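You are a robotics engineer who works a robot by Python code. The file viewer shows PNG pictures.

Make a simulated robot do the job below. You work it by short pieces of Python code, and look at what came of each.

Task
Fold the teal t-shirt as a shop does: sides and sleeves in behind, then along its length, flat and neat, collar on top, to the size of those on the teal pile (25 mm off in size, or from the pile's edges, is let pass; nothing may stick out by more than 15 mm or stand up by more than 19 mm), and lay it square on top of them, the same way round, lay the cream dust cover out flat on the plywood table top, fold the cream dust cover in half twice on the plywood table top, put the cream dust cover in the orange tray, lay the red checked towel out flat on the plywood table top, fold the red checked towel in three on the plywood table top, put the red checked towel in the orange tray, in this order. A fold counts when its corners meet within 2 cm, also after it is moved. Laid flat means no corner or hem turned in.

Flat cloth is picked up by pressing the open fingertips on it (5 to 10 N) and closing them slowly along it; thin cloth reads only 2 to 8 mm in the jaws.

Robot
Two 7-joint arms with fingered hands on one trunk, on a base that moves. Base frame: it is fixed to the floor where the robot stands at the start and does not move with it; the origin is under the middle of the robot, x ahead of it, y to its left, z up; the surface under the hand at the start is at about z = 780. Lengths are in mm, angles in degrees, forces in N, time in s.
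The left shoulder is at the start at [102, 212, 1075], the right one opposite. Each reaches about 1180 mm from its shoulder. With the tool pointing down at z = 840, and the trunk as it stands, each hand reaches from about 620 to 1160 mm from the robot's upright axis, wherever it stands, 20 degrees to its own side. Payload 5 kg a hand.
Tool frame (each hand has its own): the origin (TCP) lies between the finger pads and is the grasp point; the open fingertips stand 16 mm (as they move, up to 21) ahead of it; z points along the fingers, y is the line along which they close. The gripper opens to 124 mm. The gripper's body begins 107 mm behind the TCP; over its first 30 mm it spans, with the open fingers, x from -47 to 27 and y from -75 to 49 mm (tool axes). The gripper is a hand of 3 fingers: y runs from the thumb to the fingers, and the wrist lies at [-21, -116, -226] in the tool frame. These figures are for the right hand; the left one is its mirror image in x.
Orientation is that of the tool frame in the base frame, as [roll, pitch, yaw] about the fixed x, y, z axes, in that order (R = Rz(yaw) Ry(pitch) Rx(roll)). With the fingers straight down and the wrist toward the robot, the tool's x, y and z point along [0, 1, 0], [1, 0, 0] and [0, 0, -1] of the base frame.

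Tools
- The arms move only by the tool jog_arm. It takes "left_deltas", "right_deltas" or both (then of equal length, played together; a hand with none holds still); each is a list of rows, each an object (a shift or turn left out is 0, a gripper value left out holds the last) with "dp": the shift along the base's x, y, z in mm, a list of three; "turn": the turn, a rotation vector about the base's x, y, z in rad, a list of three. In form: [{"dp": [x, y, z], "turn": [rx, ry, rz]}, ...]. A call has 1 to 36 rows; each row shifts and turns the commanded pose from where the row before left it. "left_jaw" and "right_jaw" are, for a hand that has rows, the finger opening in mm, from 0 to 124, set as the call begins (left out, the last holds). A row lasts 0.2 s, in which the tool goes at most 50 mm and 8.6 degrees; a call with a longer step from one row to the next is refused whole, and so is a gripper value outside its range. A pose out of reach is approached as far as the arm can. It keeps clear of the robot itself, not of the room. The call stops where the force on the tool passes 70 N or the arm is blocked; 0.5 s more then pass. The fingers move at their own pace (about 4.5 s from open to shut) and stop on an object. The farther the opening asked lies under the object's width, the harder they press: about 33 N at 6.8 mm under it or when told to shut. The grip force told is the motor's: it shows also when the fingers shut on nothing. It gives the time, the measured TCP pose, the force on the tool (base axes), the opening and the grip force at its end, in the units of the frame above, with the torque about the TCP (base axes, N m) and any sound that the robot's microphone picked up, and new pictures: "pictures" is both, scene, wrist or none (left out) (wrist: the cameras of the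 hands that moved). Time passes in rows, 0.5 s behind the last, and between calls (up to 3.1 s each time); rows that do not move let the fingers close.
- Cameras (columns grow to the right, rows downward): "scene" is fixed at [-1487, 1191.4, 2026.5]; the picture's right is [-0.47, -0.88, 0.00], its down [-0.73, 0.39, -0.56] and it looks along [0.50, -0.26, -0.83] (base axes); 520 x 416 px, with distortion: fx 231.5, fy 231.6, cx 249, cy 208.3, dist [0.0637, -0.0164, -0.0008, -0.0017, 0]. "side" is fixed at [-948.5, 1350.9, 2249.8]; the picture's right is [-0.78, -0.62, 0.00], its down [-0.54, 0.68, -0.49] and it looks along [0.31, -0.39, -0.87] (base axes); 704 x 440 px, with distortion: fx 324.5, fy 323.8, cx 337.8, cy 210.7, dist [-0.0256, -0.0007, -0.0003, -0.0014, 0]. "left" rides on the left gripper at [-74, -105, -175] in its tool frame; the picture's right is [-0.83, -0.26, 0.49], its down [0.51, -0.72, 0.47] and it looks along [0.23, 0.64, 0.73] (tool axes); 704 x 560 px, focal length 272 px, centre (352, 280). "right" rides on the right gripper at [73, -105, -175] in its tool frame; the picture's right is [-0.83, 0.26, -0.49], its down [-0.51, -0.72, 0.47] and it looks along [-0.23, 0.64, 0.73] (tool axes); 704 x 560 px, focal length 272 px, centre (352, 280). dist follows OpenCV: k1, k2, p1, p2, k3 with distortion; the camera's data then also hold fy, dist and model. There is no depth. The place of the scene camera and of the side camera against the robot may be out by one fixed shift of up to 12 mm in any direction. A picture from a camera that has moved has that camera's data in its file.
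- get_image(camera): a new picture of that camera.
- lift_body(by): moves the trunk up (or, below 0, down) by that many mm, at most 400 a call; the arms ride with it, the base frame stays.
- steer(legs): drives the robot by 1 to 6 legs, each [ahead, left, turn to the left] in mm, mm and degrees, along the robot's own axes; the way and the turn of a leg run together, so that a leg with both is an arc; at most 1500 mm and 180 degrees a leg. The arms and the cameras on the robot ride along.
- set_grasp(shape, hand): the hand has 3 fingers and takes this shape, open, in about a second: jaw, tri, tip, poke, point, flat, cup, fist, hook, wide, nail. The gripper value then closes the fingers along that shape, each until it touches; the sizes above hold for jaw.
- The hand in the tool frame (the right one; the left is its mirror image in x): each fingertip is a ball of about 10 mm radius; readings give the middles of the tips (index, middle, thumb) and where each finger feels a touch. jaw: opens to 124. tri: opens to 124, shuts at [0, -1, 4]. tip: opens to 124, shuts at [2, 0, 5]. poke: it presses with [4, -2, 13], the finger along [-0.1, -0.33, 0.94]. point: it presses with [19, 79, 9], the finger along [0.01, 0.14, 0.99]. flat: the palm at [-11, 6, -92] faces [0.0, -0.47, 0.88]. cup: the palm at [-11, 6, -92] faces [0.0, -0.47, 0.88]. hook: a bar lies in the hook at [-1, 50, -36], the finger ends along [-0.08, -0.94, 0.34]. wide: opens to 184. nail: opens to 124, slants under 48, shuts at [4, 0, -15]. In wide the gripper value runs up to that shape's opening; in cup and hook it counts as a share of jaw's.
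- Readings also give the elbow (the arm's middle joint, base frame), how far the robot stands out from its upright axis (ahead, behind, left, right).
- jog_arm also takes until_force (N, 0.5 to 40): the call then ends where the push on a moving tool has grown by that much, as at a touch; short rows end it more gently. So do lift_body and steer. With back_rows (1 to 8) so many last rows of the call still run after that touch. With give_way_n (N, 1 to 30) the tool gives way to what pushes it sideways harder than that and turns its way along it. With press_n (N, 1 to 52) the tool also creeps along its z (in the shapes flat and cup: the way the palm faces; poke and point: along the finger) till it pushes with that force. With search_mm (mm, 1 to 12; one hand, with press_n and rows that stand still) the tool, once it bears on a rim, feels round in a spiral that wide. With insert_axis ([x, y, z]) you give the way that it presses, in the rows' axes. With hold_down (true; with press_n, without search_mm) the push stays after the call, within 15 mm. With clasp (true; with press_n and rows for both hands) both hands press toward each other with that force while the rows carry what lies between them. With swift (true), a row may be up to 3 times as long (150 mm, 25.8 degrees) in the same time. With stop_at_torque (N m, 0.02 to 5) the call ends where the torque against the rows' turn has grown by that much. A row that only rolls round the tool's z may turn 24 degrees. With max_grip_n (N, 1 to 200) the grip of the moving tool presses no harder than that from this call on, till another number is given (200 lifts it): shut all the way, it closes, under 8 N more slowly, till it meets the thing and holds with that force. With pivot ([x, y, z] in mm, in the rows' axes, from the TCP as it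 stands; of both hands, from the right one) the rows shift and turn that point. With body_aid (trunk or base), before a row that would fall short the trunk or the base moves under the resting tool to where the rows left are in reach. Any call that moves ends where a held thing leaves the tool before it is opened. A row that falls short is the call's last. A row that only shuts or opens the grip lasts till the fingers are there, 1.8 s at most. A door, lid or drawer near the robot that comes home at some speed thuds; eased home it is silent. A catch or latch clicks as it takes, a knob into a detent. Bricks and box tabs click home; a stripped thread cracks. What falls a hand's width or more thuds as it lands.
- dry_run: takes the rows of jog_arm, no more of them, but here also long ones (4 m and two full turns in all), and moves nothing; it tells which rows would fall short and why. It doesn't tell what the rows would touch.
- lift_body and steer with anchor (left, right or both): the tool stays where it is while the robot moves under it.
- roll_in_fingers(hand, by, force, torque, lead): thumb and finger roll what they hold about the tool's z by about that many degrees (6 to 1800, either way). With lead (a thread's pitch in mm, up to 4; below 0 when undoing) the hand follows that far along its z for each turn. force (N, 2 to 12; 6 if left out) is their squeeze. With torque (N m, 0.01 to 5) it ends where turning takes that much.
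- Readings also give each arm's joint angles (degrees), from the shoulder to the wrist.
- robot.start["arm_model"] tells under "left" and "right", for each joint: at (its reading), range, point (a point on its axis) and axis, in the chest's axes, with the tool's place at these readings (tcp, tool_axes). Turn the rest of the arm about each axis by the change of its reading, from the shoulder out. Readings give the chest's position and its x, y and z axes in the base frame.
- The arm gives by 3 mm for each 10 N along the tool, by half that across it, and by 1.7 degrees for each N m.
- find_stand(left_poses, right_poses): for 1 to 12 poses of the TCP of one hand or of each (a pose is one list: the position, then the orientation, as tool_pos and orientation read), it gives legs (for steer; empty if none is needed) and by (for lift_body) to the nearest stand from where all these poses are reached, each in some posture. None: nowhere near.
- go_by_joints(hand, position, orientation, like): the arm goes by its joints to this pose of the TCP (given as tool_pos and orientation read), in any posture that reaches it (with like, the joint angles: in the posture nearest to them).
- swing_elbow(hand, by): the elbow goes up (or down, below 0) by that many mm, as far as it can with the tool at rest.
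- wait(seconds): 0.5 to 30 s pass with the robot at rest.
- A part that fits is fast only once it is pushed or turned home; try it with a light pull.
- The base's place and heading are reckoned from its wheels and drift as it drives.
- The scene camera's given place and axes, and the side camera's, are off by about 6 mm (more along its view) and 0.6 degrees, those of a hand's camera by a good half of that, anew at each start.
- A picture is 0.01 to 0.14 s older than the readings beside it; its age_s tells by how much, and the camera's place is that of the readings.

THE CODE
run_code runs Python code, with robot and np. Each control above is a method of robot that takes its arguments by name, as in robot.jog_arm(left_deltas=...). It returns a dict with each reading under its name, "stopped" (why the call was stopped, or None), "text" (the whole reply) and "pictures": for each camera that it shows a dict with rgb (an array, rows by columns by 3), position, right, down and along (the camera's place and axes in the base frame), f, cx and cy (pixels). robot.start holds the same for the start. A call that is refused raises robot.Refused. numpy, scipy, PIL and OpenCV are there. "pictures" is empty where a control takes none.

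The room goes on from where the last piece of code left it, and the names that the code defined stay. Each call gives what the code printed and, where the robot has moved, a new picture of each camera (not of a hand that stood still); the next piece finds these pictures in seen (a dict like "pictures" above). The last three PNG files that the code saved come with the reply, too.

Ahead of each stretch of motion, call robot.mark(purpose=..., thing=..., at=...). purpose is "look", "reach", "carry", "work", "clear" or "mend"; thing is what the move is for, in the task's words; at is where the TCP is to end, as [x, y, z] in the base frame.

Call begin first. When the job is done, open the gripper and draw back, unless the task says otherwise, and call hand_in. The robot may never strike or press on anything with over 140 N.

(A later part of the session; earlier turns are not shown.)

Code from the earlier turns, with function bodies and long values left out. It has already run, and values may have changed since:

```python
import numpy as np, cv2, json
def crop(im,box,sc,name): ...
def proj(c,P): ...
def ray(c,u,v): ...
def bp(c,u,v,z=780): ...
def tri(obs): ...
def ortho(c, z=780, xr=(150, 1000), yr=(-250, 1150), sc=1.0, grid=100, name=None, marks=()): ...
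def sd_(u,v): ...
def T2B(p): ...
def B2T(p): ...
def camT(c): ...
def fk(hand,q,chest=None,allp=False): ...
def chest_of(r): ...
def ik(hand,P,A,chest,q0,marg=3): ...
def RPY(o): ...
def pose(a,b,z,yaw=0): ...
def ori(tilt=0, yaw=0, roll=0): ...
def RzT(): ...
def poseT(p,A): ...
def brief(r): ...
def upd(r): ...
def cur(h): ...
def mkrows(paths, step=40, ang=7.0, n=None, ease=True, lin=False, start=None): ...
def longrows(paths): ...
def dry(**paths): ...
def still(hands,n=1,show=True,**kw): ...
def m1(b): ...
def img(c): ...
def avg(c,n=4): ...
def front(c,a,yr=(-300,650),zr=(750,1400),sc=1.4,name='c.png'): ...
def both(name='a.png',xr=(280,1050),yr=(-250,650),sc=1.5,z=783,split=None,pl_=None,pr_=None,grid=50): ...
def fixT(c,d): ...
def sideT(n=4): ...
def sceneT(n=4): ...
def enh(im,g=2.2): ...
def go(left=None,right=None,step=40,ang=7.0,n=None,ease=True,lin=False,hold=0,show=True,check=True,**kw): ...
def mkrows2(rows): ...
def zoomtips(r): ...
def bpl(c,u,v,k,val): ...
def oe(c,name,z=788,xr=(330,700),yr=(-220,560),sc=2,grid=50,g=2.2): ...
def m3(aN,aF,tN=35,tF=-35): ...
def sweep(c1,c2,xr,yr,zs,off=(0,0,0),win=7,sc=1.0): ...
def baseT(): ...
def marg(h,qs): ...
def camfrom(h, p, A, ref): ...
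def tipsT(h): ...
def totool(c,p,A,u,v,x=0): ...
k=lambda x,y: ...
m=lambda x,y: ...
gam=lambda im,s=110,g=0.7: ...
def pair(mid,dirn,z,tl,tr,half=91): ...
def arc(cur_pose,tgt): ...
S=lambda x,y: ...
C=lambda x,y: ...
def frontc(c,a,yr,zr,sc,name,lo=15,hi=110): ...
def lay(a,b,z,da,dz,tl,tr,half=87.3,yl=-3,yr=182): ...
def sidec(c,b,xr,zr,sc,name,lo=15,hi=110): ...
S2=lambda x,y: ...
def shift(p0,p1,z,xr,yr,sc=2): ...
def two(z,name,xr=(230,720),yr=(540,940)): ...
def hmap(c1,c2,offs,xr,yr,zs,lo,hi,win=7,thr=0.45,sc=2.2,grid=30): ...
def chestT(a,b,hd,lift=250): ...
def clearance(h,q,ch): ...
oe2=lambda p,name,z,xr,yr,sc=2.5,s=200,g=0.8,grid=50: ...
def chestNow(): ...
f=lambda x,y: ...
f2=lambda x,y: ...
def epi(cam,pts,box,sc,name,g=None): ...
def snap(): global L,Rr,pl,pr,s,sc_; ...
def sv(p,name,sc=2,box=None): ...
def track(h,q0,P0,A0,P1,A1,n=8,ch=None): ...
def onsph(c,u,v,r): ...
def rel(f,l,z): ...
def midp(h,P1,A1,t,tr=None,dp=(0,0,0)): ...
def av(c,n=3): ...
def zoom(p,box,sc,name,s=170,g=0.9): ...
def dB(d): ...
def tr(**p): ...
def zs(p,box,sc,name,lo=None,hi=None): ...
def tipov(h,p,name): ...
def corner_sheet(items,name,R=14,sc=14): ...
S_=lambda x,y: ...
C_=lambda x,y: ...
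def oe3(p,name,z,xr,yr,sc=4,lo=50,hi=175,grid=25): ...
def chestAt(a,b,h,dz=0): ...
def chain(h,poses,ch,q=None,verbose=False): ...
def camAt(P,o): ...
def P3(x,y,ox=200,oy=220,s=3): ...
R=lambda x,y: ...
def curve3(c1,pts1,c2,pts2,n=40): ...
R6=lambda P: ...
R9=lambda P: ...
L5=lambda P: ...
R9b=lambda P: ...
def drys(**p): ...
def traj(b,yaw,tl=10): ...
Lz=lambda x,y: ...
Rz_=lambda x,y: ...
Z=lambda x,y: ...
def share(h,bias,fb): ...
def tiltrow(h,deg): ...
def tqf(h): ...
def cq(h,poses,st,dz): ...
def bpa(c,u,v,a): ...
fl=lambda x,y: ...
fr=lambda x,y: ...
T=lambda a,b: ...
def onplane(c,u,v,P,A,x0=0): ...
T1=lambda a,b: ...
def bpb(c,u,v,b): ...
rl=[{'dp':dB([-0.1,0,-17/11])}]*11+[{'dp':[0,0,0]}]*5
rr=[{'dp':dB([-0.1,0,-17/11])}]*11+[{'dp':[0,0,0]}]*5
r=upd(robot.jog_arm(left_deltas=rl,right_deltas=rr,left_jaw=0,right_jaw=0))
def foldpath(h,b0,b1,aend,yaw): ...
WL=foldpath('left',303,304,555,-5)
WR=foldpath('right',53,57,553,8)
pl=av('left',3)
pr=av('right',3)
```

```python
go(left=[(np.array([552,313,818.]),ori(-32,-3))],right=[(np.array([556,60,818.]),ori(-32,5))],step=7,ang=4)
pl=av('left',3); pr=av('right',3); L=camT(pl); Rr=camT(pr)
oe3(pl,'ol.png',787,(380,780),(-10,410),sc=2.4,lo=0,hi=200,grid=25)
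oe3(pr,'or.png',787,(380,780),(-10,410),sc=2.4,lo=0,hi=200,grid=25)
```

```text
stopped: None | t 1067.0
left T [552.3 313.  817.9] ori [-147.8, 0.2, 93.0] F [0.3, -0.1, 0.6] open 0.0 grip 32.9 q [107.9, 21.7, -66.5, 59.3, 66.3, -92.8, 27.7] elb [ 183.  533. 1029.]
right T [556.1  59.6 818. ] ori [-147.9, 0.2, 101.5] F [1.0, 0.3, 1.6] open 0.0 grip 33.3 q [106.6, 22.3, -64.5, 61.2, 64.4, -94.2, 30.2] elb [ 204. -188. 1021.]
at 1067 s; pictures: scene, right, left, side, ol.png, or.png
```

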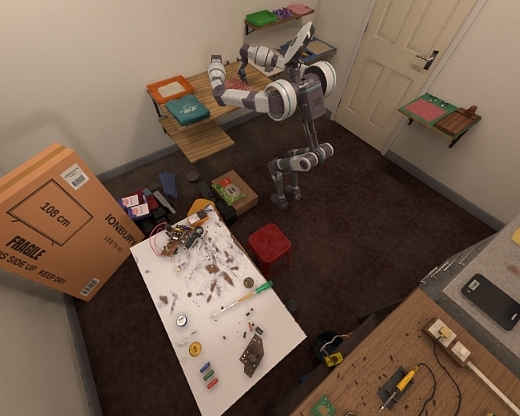

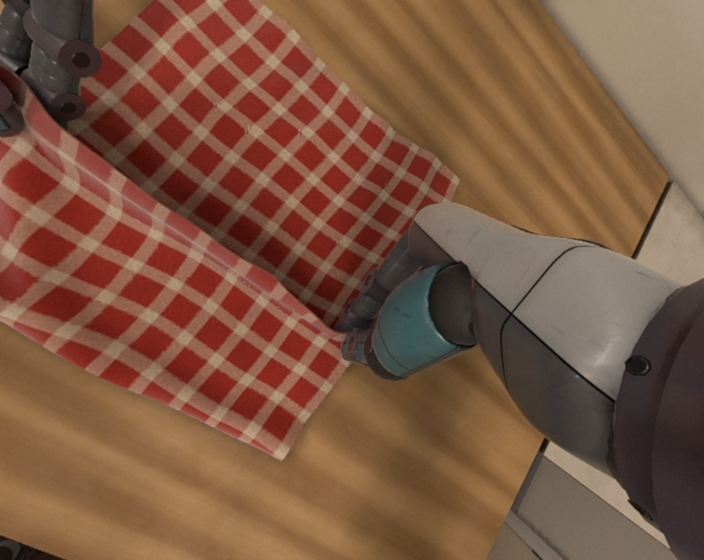

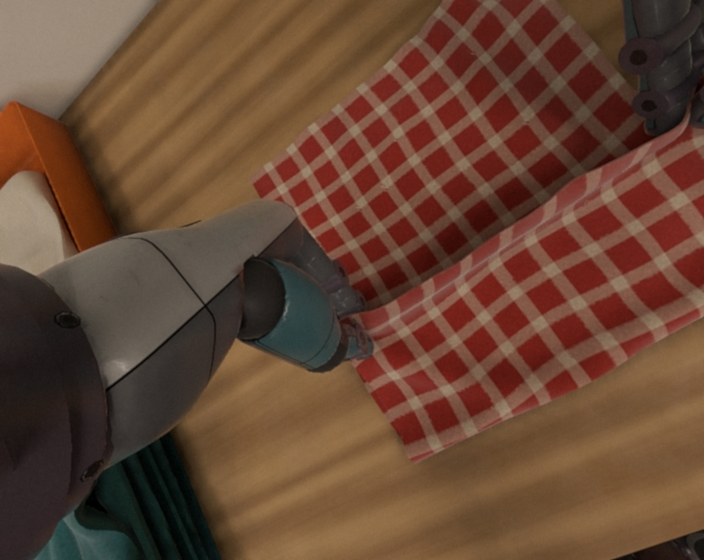

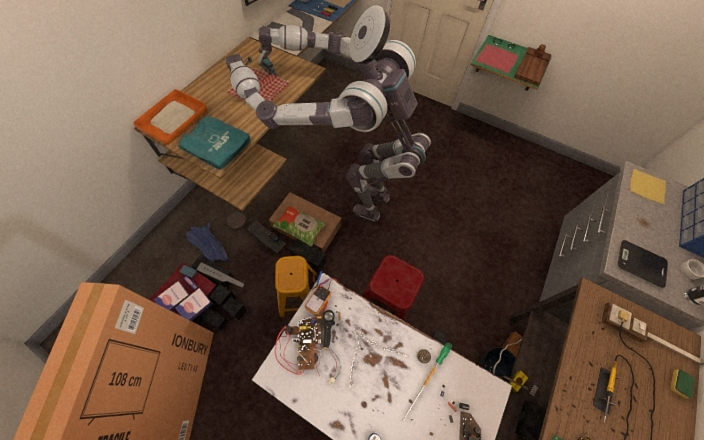

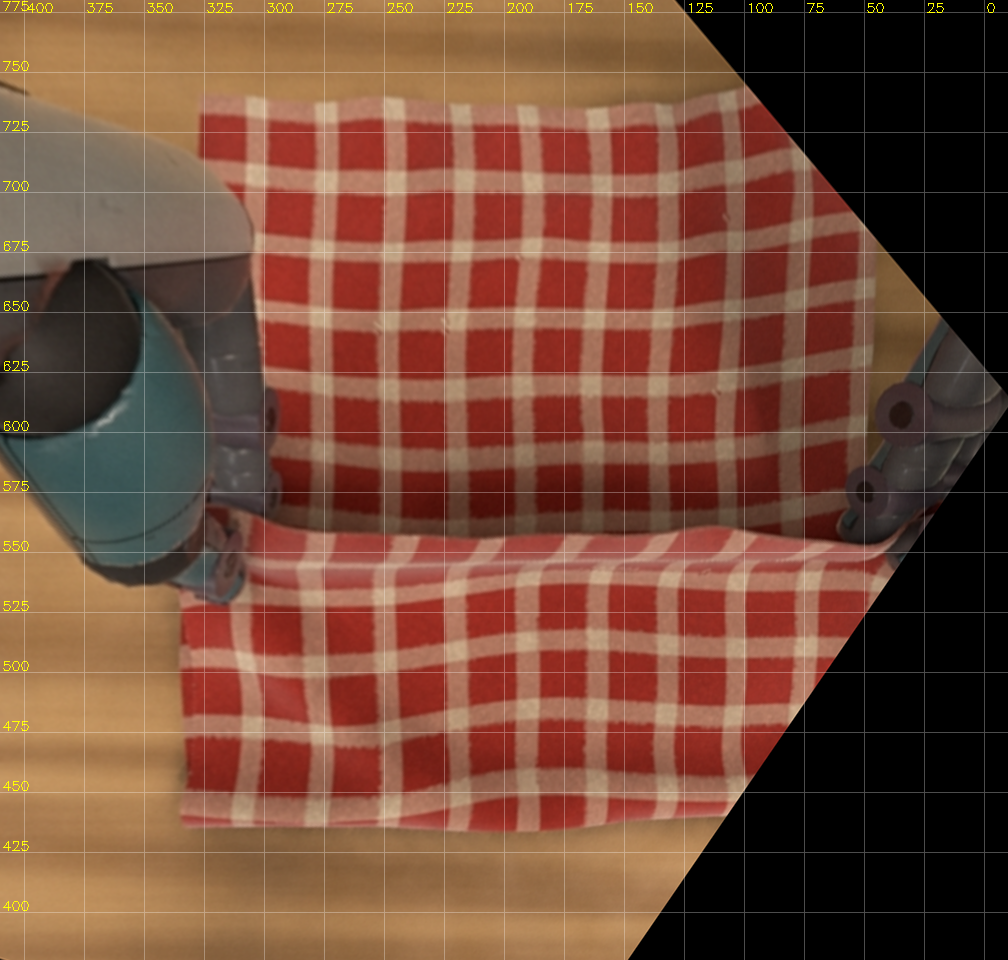

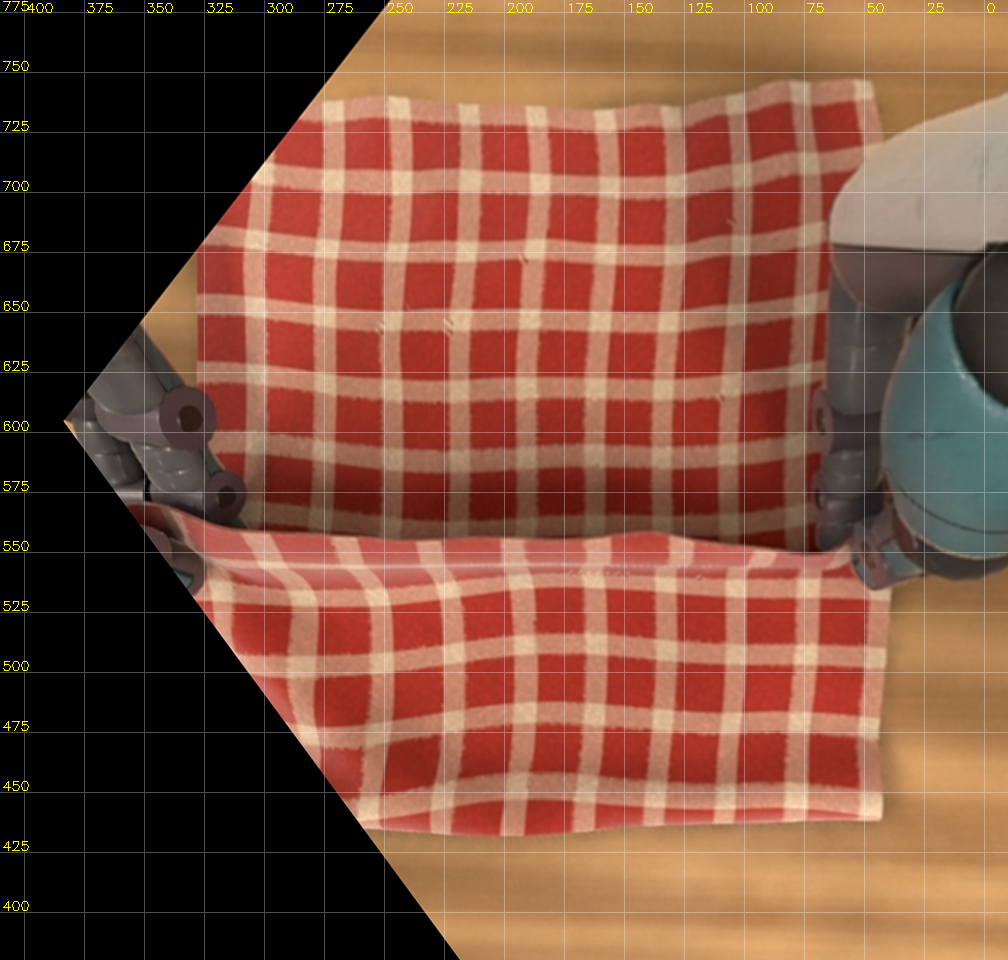

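```python
robot.mark(purpose='clear',thing='red checked towel',at=list(map(float,T2B(np.array([560,60,900.])))))
AL=ori(-32,-3); AR=ori(-32,5)
r=upd(robot.jog_arm(left_deltas=[{'dp':[0,0,0]}]*3+[{'dp':dB([1.5,0,0])}]*3,right_deltas=[{'dp':[0,0,0]}]*3+[{'dp':dB([1.5,0,0])}]*3,left_jaw=26,right_jaw=26))
WL=[(np.array([580,313,820.]),AL),(np.array([598,313,832.]),AL),(np.array([585,310,885.]),ori(-20,-3)),(np.array([540,305,900.]),ori(-10,-4))]
WR=[(np.array([584,60,820.]),AR),(np.array([602,60,832.]),AR),(np.array([589,64,885.]),ori(-20,5)),(np.array([544,70,900.]),ori(-10,6))]
go(left=WL,right=WR,step=13,left_jaw=26,right_jaw=26)
pl=av('left',3); pr=av('right',3); L=camT(pl); Rr=camT(pr)
oe3(pl,'ol.png',786,(380,780),(-10,410),sc=2.4,lo=0,hi=200,grid=25)
oe3(pr,'or.png',786,(380,780),(-10,410),sc=2.4,lo=0,hi=200,grid=25)
```

```text
stopped: None | t 1073.1
left T [540.  305.4 900.6] ori [-170.2, 0.1, 92.1] F [0.3, 0.5, 0.5] open 28.2 grip 0.1 q [108.1, 33.0, -65.3, 85.9, 57.5, -84.1, 40.6] elb [ 144.  618. 1039.]
right T [544.2  69.3 901.1] ori [-170.0, -0.3, 102.2] F [0.8, -0.5, 0.7] open 27.9 grip 0.0 q [106.7, 32.7, -63.3, 86.7, 55.8, -86.1, 42.8] elb [ 173. -269. 1031.]
at 1073 s; pictures: scene, right, left, side, ol.png, or.png
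```

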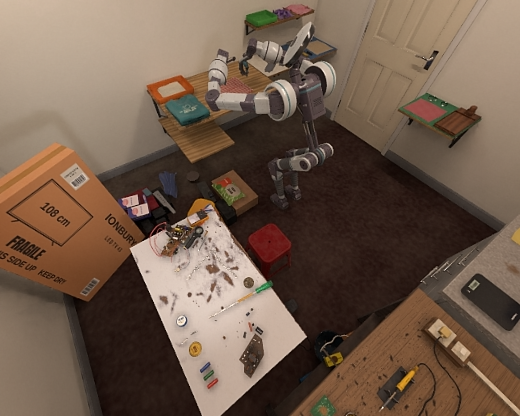

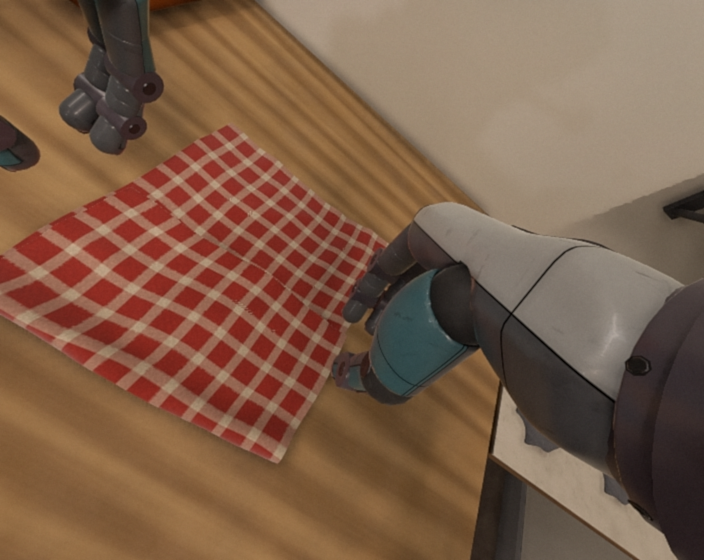

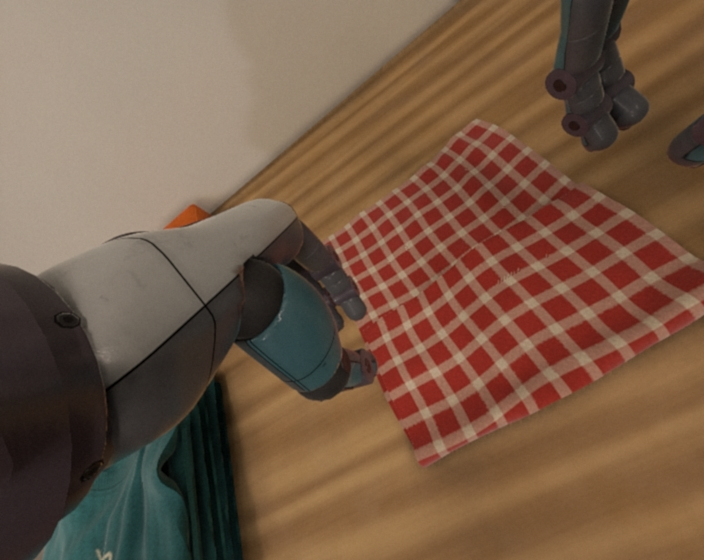

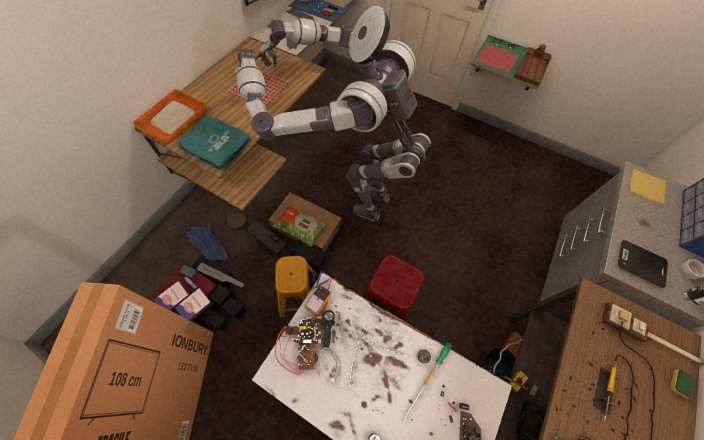

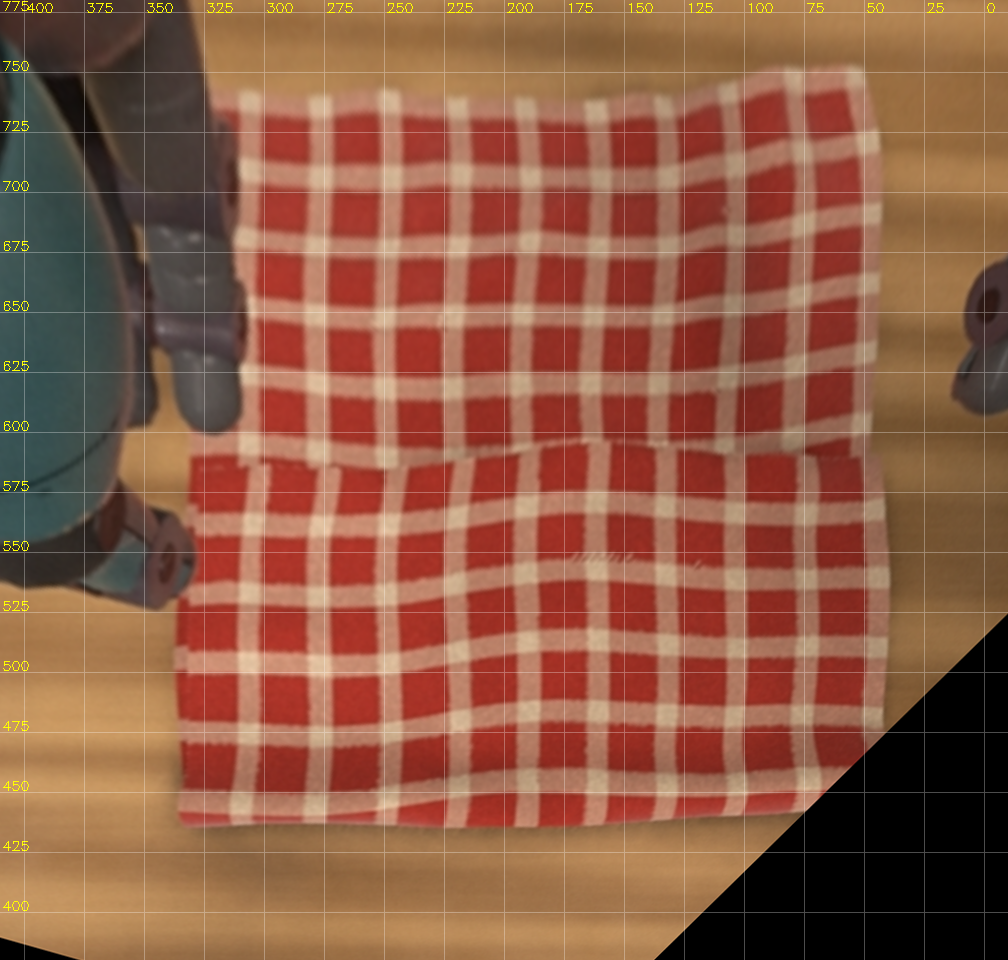

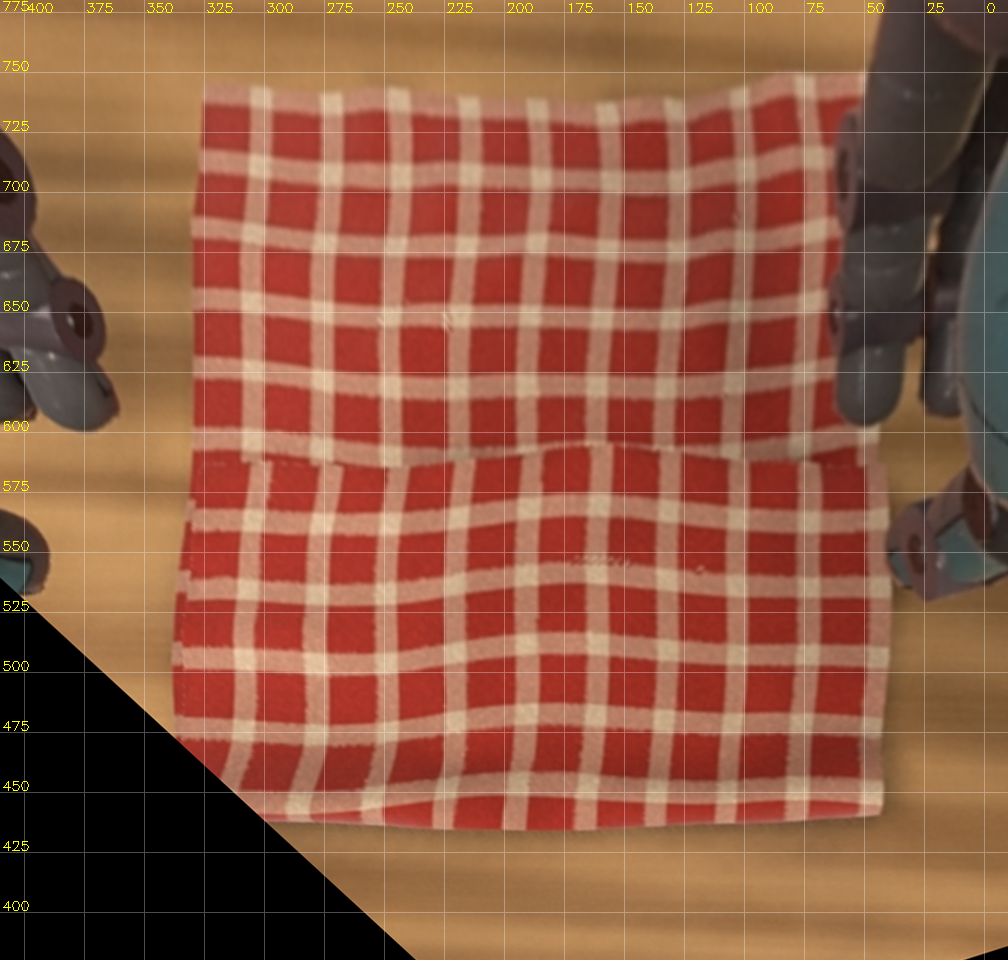

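```python
robot.mark(purpose='reach',thing='red checked towel',at=list(map(float,T2B(np.array([508,73,800.])))))
AL=ori(6,-4); AR=ori(6,6)
go(left=[(np.array([508,304,835.]),AL),(np.array([504,304,803.]),AL)],right=[(np.array([512,73,835.]),AR),(np.array([508,73,803.]),AR)],step=20,left_jaw=14,right_jaw=14,show=False)
still(['left','right'],6,press_n=4.5,left_jaw=14,right_jaw=14); print(tipsT('left'),tipsT('right'))
ok=tqf('left')[1][2]>3 and tqf('right')[1][2]>3
if ok:
    robot.mark(purpose='work',thing='red checked towel',at=list(map(float,T2B(np.array([340,73,800.])))))
    xs=np.array([2,4,7]+[9.]*14+[7,4,2.]); xs/=xs.sum()
    r=upd(robot.jog_arm(left_deltas=[{'dp':dB([-160*x,0,0])} for x in xs],right_deltas=[{'dp':dB([-168*x,0,0])} for x in xs],press_n=4.5,left_jaw=14,right_jaw=14)); brief(r)
    pl=av('left',3); pr=av('right',3); L=camT(pl); Rr=camT(pr)
    oe3(pl,'ol.png',785,(250,650),(-10,410),sc=2.4,lo=0,hi=200,grid=25)
    oe3(pr,'or.png',785,(250,650),(-10,410),sc=2.4,lo=0,hi=200,grid=25)
```

```text
stopped: None | t 1076.6
left T [503.4 303.7 799.5] ori [174.3, 0.0, 92.3] F [-0.2, 0.9, 3.7] open 12.3 grip 0.1 q [96.3, 40.7, -68.7, 101.6, 36.9, -69.5, 54.2] elb [ 81. 670. 974.]
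right T [508.3  73.6 798.6] ori [174.3, 0.1, 102.2] F [-0.4, -0.6, 5.2] open 14.4 grip 0.2 q [94.5, 39.5, -66.5, 102.1, 34.6, -72.5, 55.6] elb [ 117. -319.  961.]
[[519.1 294.  796.2]
 [520.9 317.9 796.2]
 [485.8 304.8 793.4]] [[524.8  83.7 795.3]
 [526.3  59.7 794.7]
 [490.4  72.  794.5]]
stopped: None | t 1081.1
left T [344.9 304.7 799.4] ori [174.1, -0.1, 92.4] F [2.2, 0.6, 6.2] open 13.5 grip 0.1 q [88.1, 50.2, -66.5, 126.0, 30.9, -79.1, 64.4] elb [ 10. 727. 958.]
right T [341.   74.2 799.5] ori [173.9, 0.0, 102.3] F [2.6, -0.1, 7.9] open 11.4 grip 0.0 q [85.9, 47.3, -64.8, 127.4, 28.1, -84.1, 66.3] elb [  56. -372.  937.]
at 1082 s; pictures: scene, right, left, side, ol.png, or.png
```

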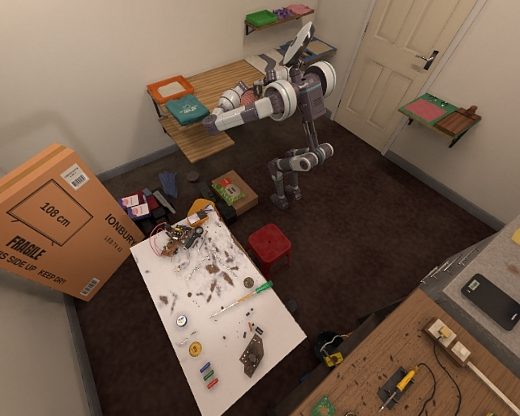

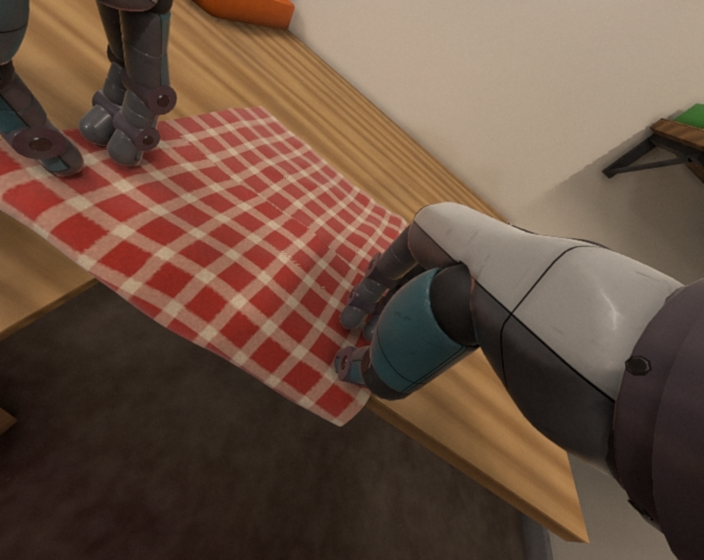

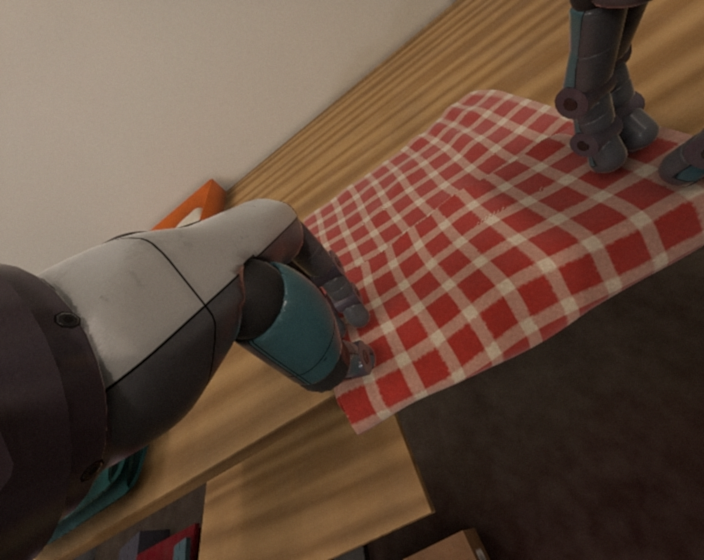

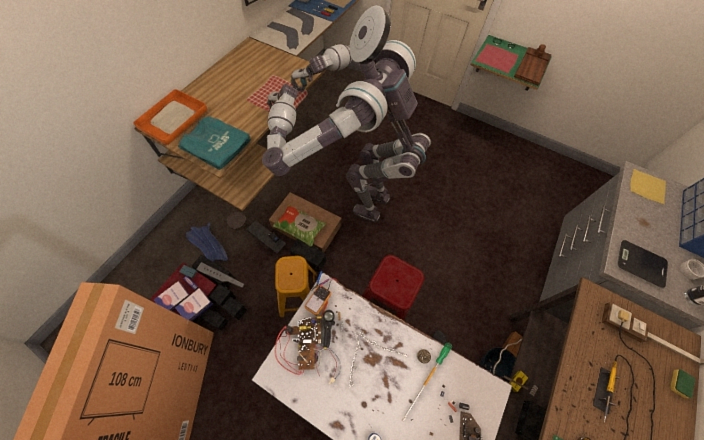

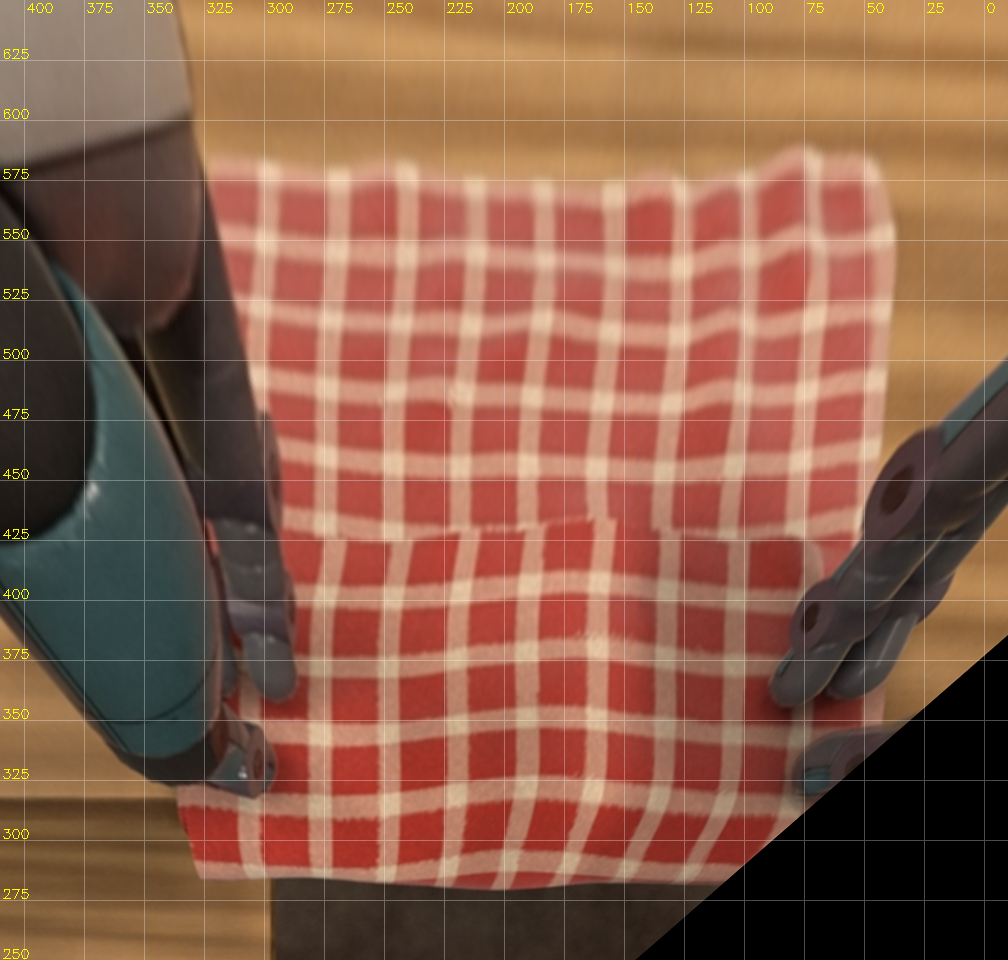

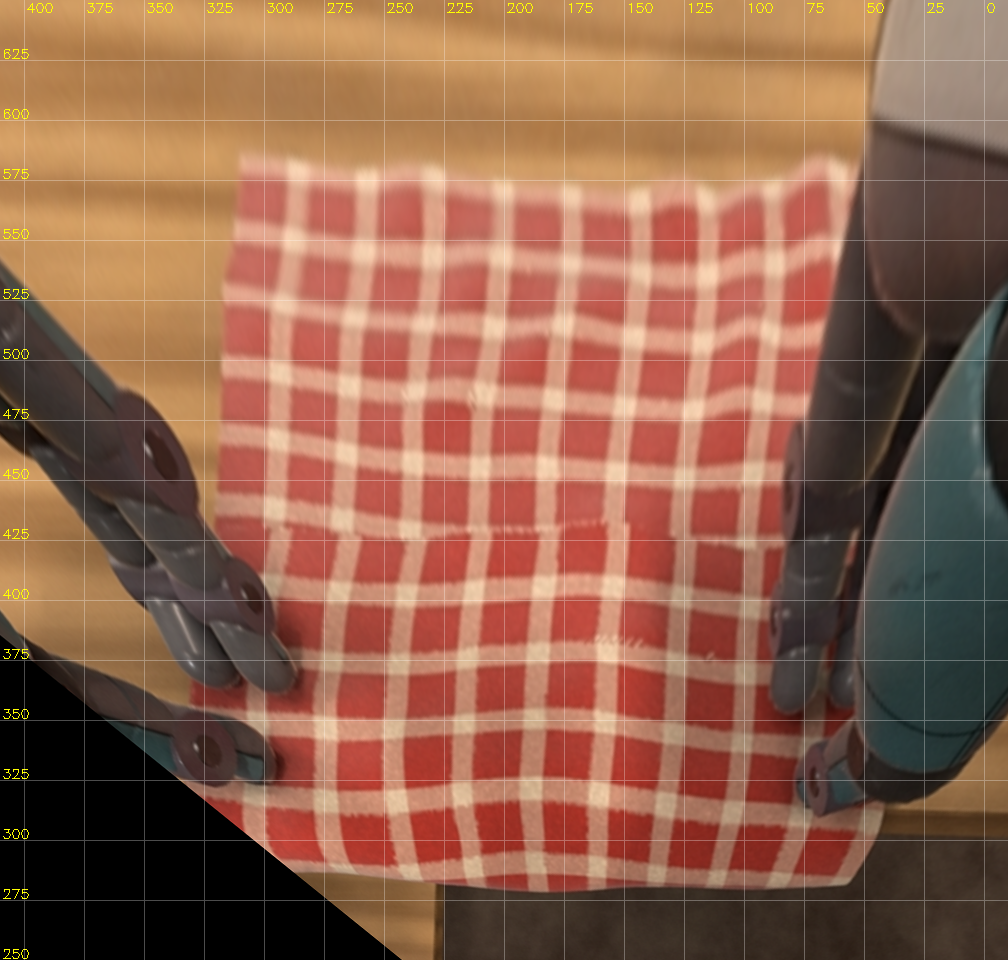

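```python
robot.mark(purpose='reach',thing='red checked towel',at=list(map(float,T2B(np.array([293,62,789.])))))
AL=ori(85,-5); AR=ori(85,8)
WL=[(np.array([338,306,830.]),ori(10,-5)),(np.array([268,311,827.]),ori(48,-5)),(np.array([245,314,770.]),AL)]
WR=[(np.array([335,72,830.]),ori(10,8)),(np.array([264,65,827.]),ori(48,8)),(np.array([241,62,770.]),AR)]
go(left=[(cur('left')[0]+[-1,0,14],cur('left')[1])],right=[(cur('right')[0]+[-1,0,14],cur('right')[1])],n=2,ease=False,show=False,left_jaw=14,right_jaw=14)
go(left=WL,right=WR,step=30,left_jaw=76,right_jaw=76)
pl=av('left',3); pr=av('right',3); L=camT(pl); Rr=camT(pr)
sv(pl,'l.png',1.5); sv(pr,'r.png',1.5); print(tipsT('left'),tipsT('right'))
```

```text
stopped: None | t 1086.5
left T [245.1 314.  770. ] ori [94.9, 0.1, 91.3] F [0.2, 0.2, 0.4] open 74.7 grip 0.1 q [53.6, 52.2, -77.8, 117.9, -98.1, -79.1, 119.6] elb [-151.  732.  839.]
right T [240.3  62.1 769.9] ori [95.1, -0.1, 104.4] F [4.2, 2.4, -3.2] open 75.3 grip 0.0 q [53.6, 50.0, -79.6, 118.9, -98.2, -80.5, 115.7] elb [-108. -392.  825.]
[[253.3 305.2 817.9]
 [255.6 330.1 817.2]
 [245.  314.  721.1]] [[248.2  71.6 816.7]
 [251.   47.2 816. ]
 [239.5  62.1 722.9]]
at 1086 s; pictures: scene, right, left, side, l.png, r.png
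```

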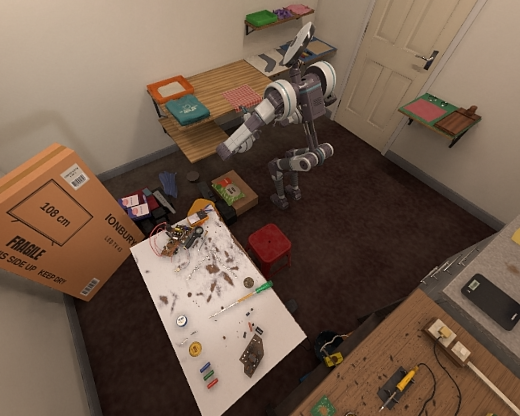

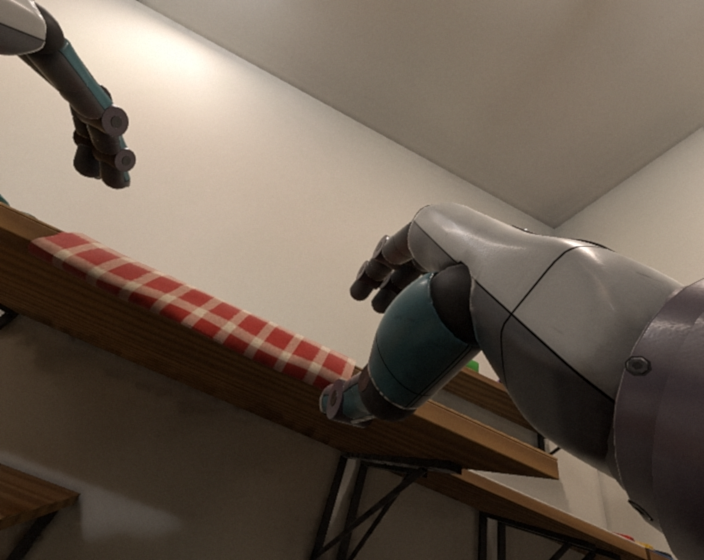

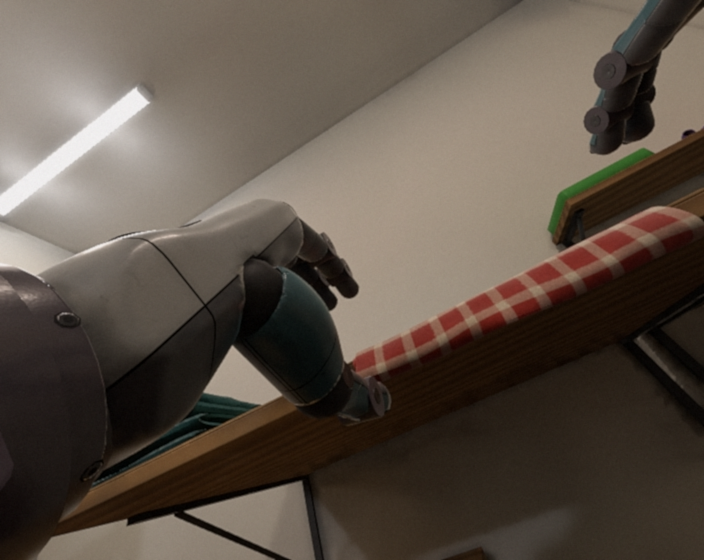

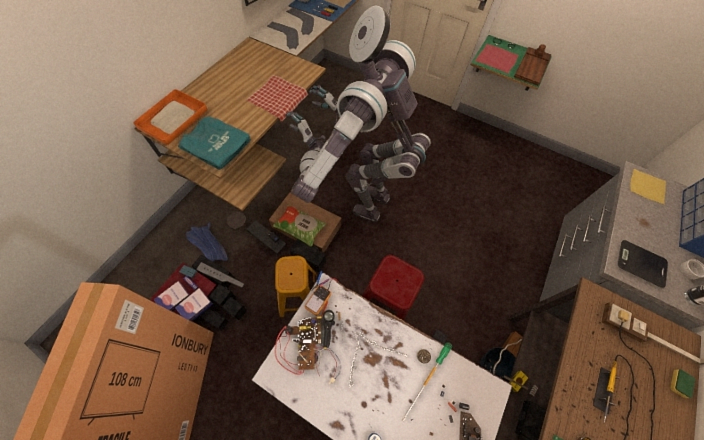

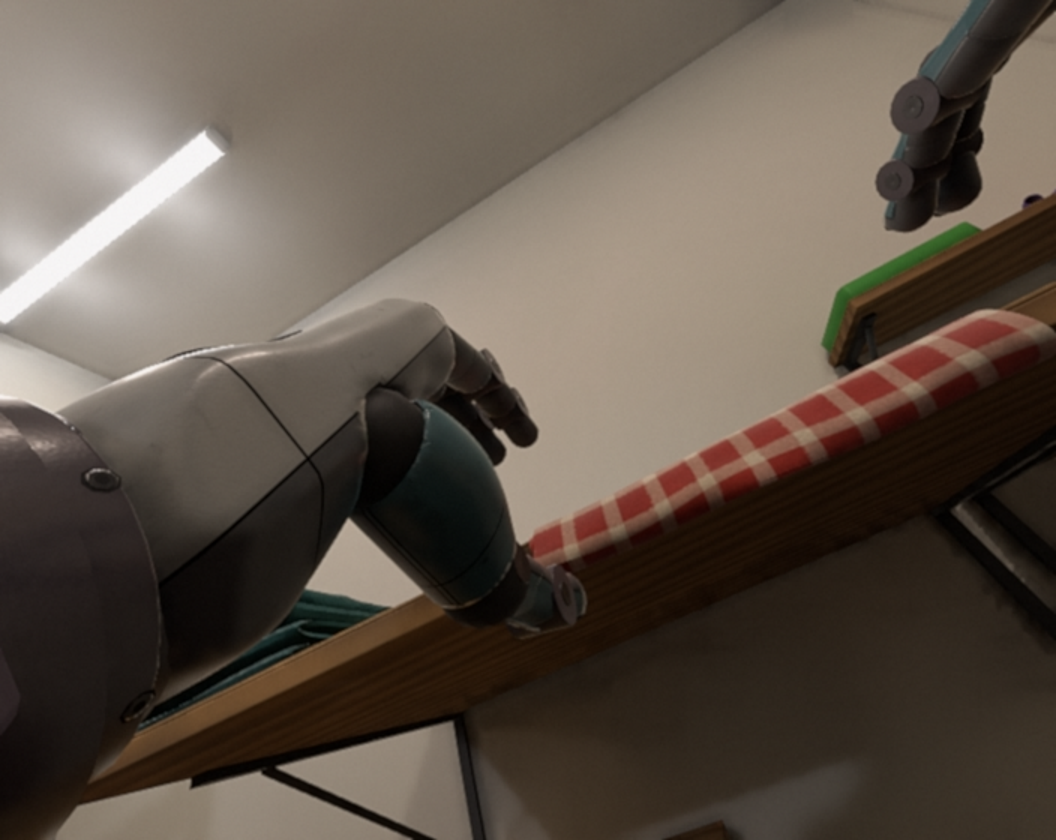

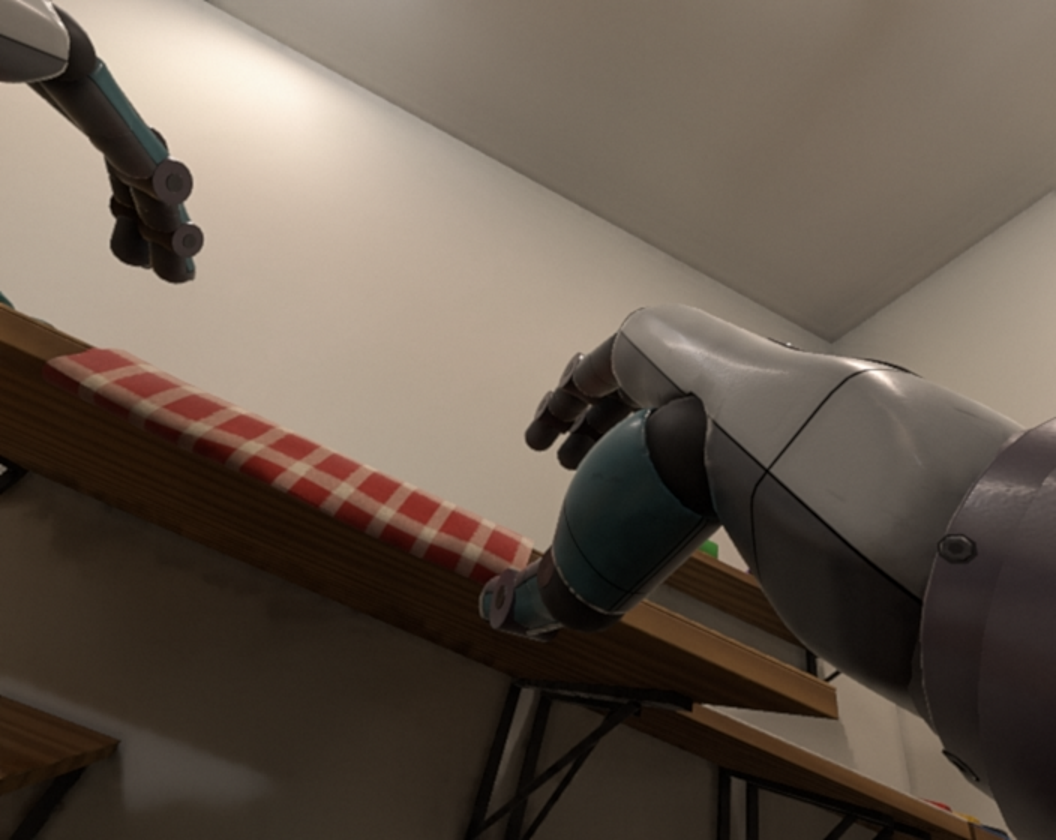

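```python
print([bpa(L,575/1.5-1,570/1.5,a) for a in (290,305)],[bpa(Rr,478/1.5,581/1.5,a) for a in (285,300)])
WL=[(np.array([285,314,768.]),AL),(np.array([326,314,769.]),AL),(np.array([324,314,782.]),AL),(np.array([311,314,790.]),AL),(np.array([302,314,801.]),AL),(np.array([299,314,809.]),AL)]
WR=[(np.array([280,62,766.]),AR),(np.array([323,62,767.]),AR),(np.array([321,62,779.]),AR),(np.array([306,62,787.]),AR),(np.array([296,62,799.]),AR),(np.array([293,62,808.]),AR)]
go(left=WL,right=WR,step=9,left_jaw=76,right_jaw=76)
pl=av('left',3); pr=av('right',3); L=camT(pl); Rr=camT(pr)
sv(pl,'l.png',1.5); sv(pr,'r.png',1.5); print(tipsT('left'),tipsT('right'))
```

```text
[array([290. , 311.4, 741.4]), array([305. , 315. , 745.4])] [array([285. ,  66.9, 734.8]), array([300. ,  64.2, 738.2])]
stopped: None | t 1090.4
left T [299.5 313.5 808.2] ori [95.1, 0.1, 91.4] F [0.3, 0.3, 0.3] open 74.7 grip 0.1 q [57.6, 51.7, -74.1, 118.3, -92.4, -74.0, 118.4] elb [-128.  729.  847.]
right T [293.8  61.9 807.7] ori [95.2, 0.0, 104.5] F [4.4, 2.4, -3.0] open 75.3 grip 0.0 q [58.7, 50.2, -77.2, 119.5, -92.1, -76.5, 114.9] elb [ -79. -391.  840.]
[[307.9 304.8 856.1]
 [310.2 329.7 855.3]
 [299.2 313.6 759.3]] [[301.8  71.6 854.5]
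 [304.6  47.1 853.8]
 [292.9  61.8 760.7]]
at 1090 s; pictures: scene, right, left, side, l.png, r.png
```

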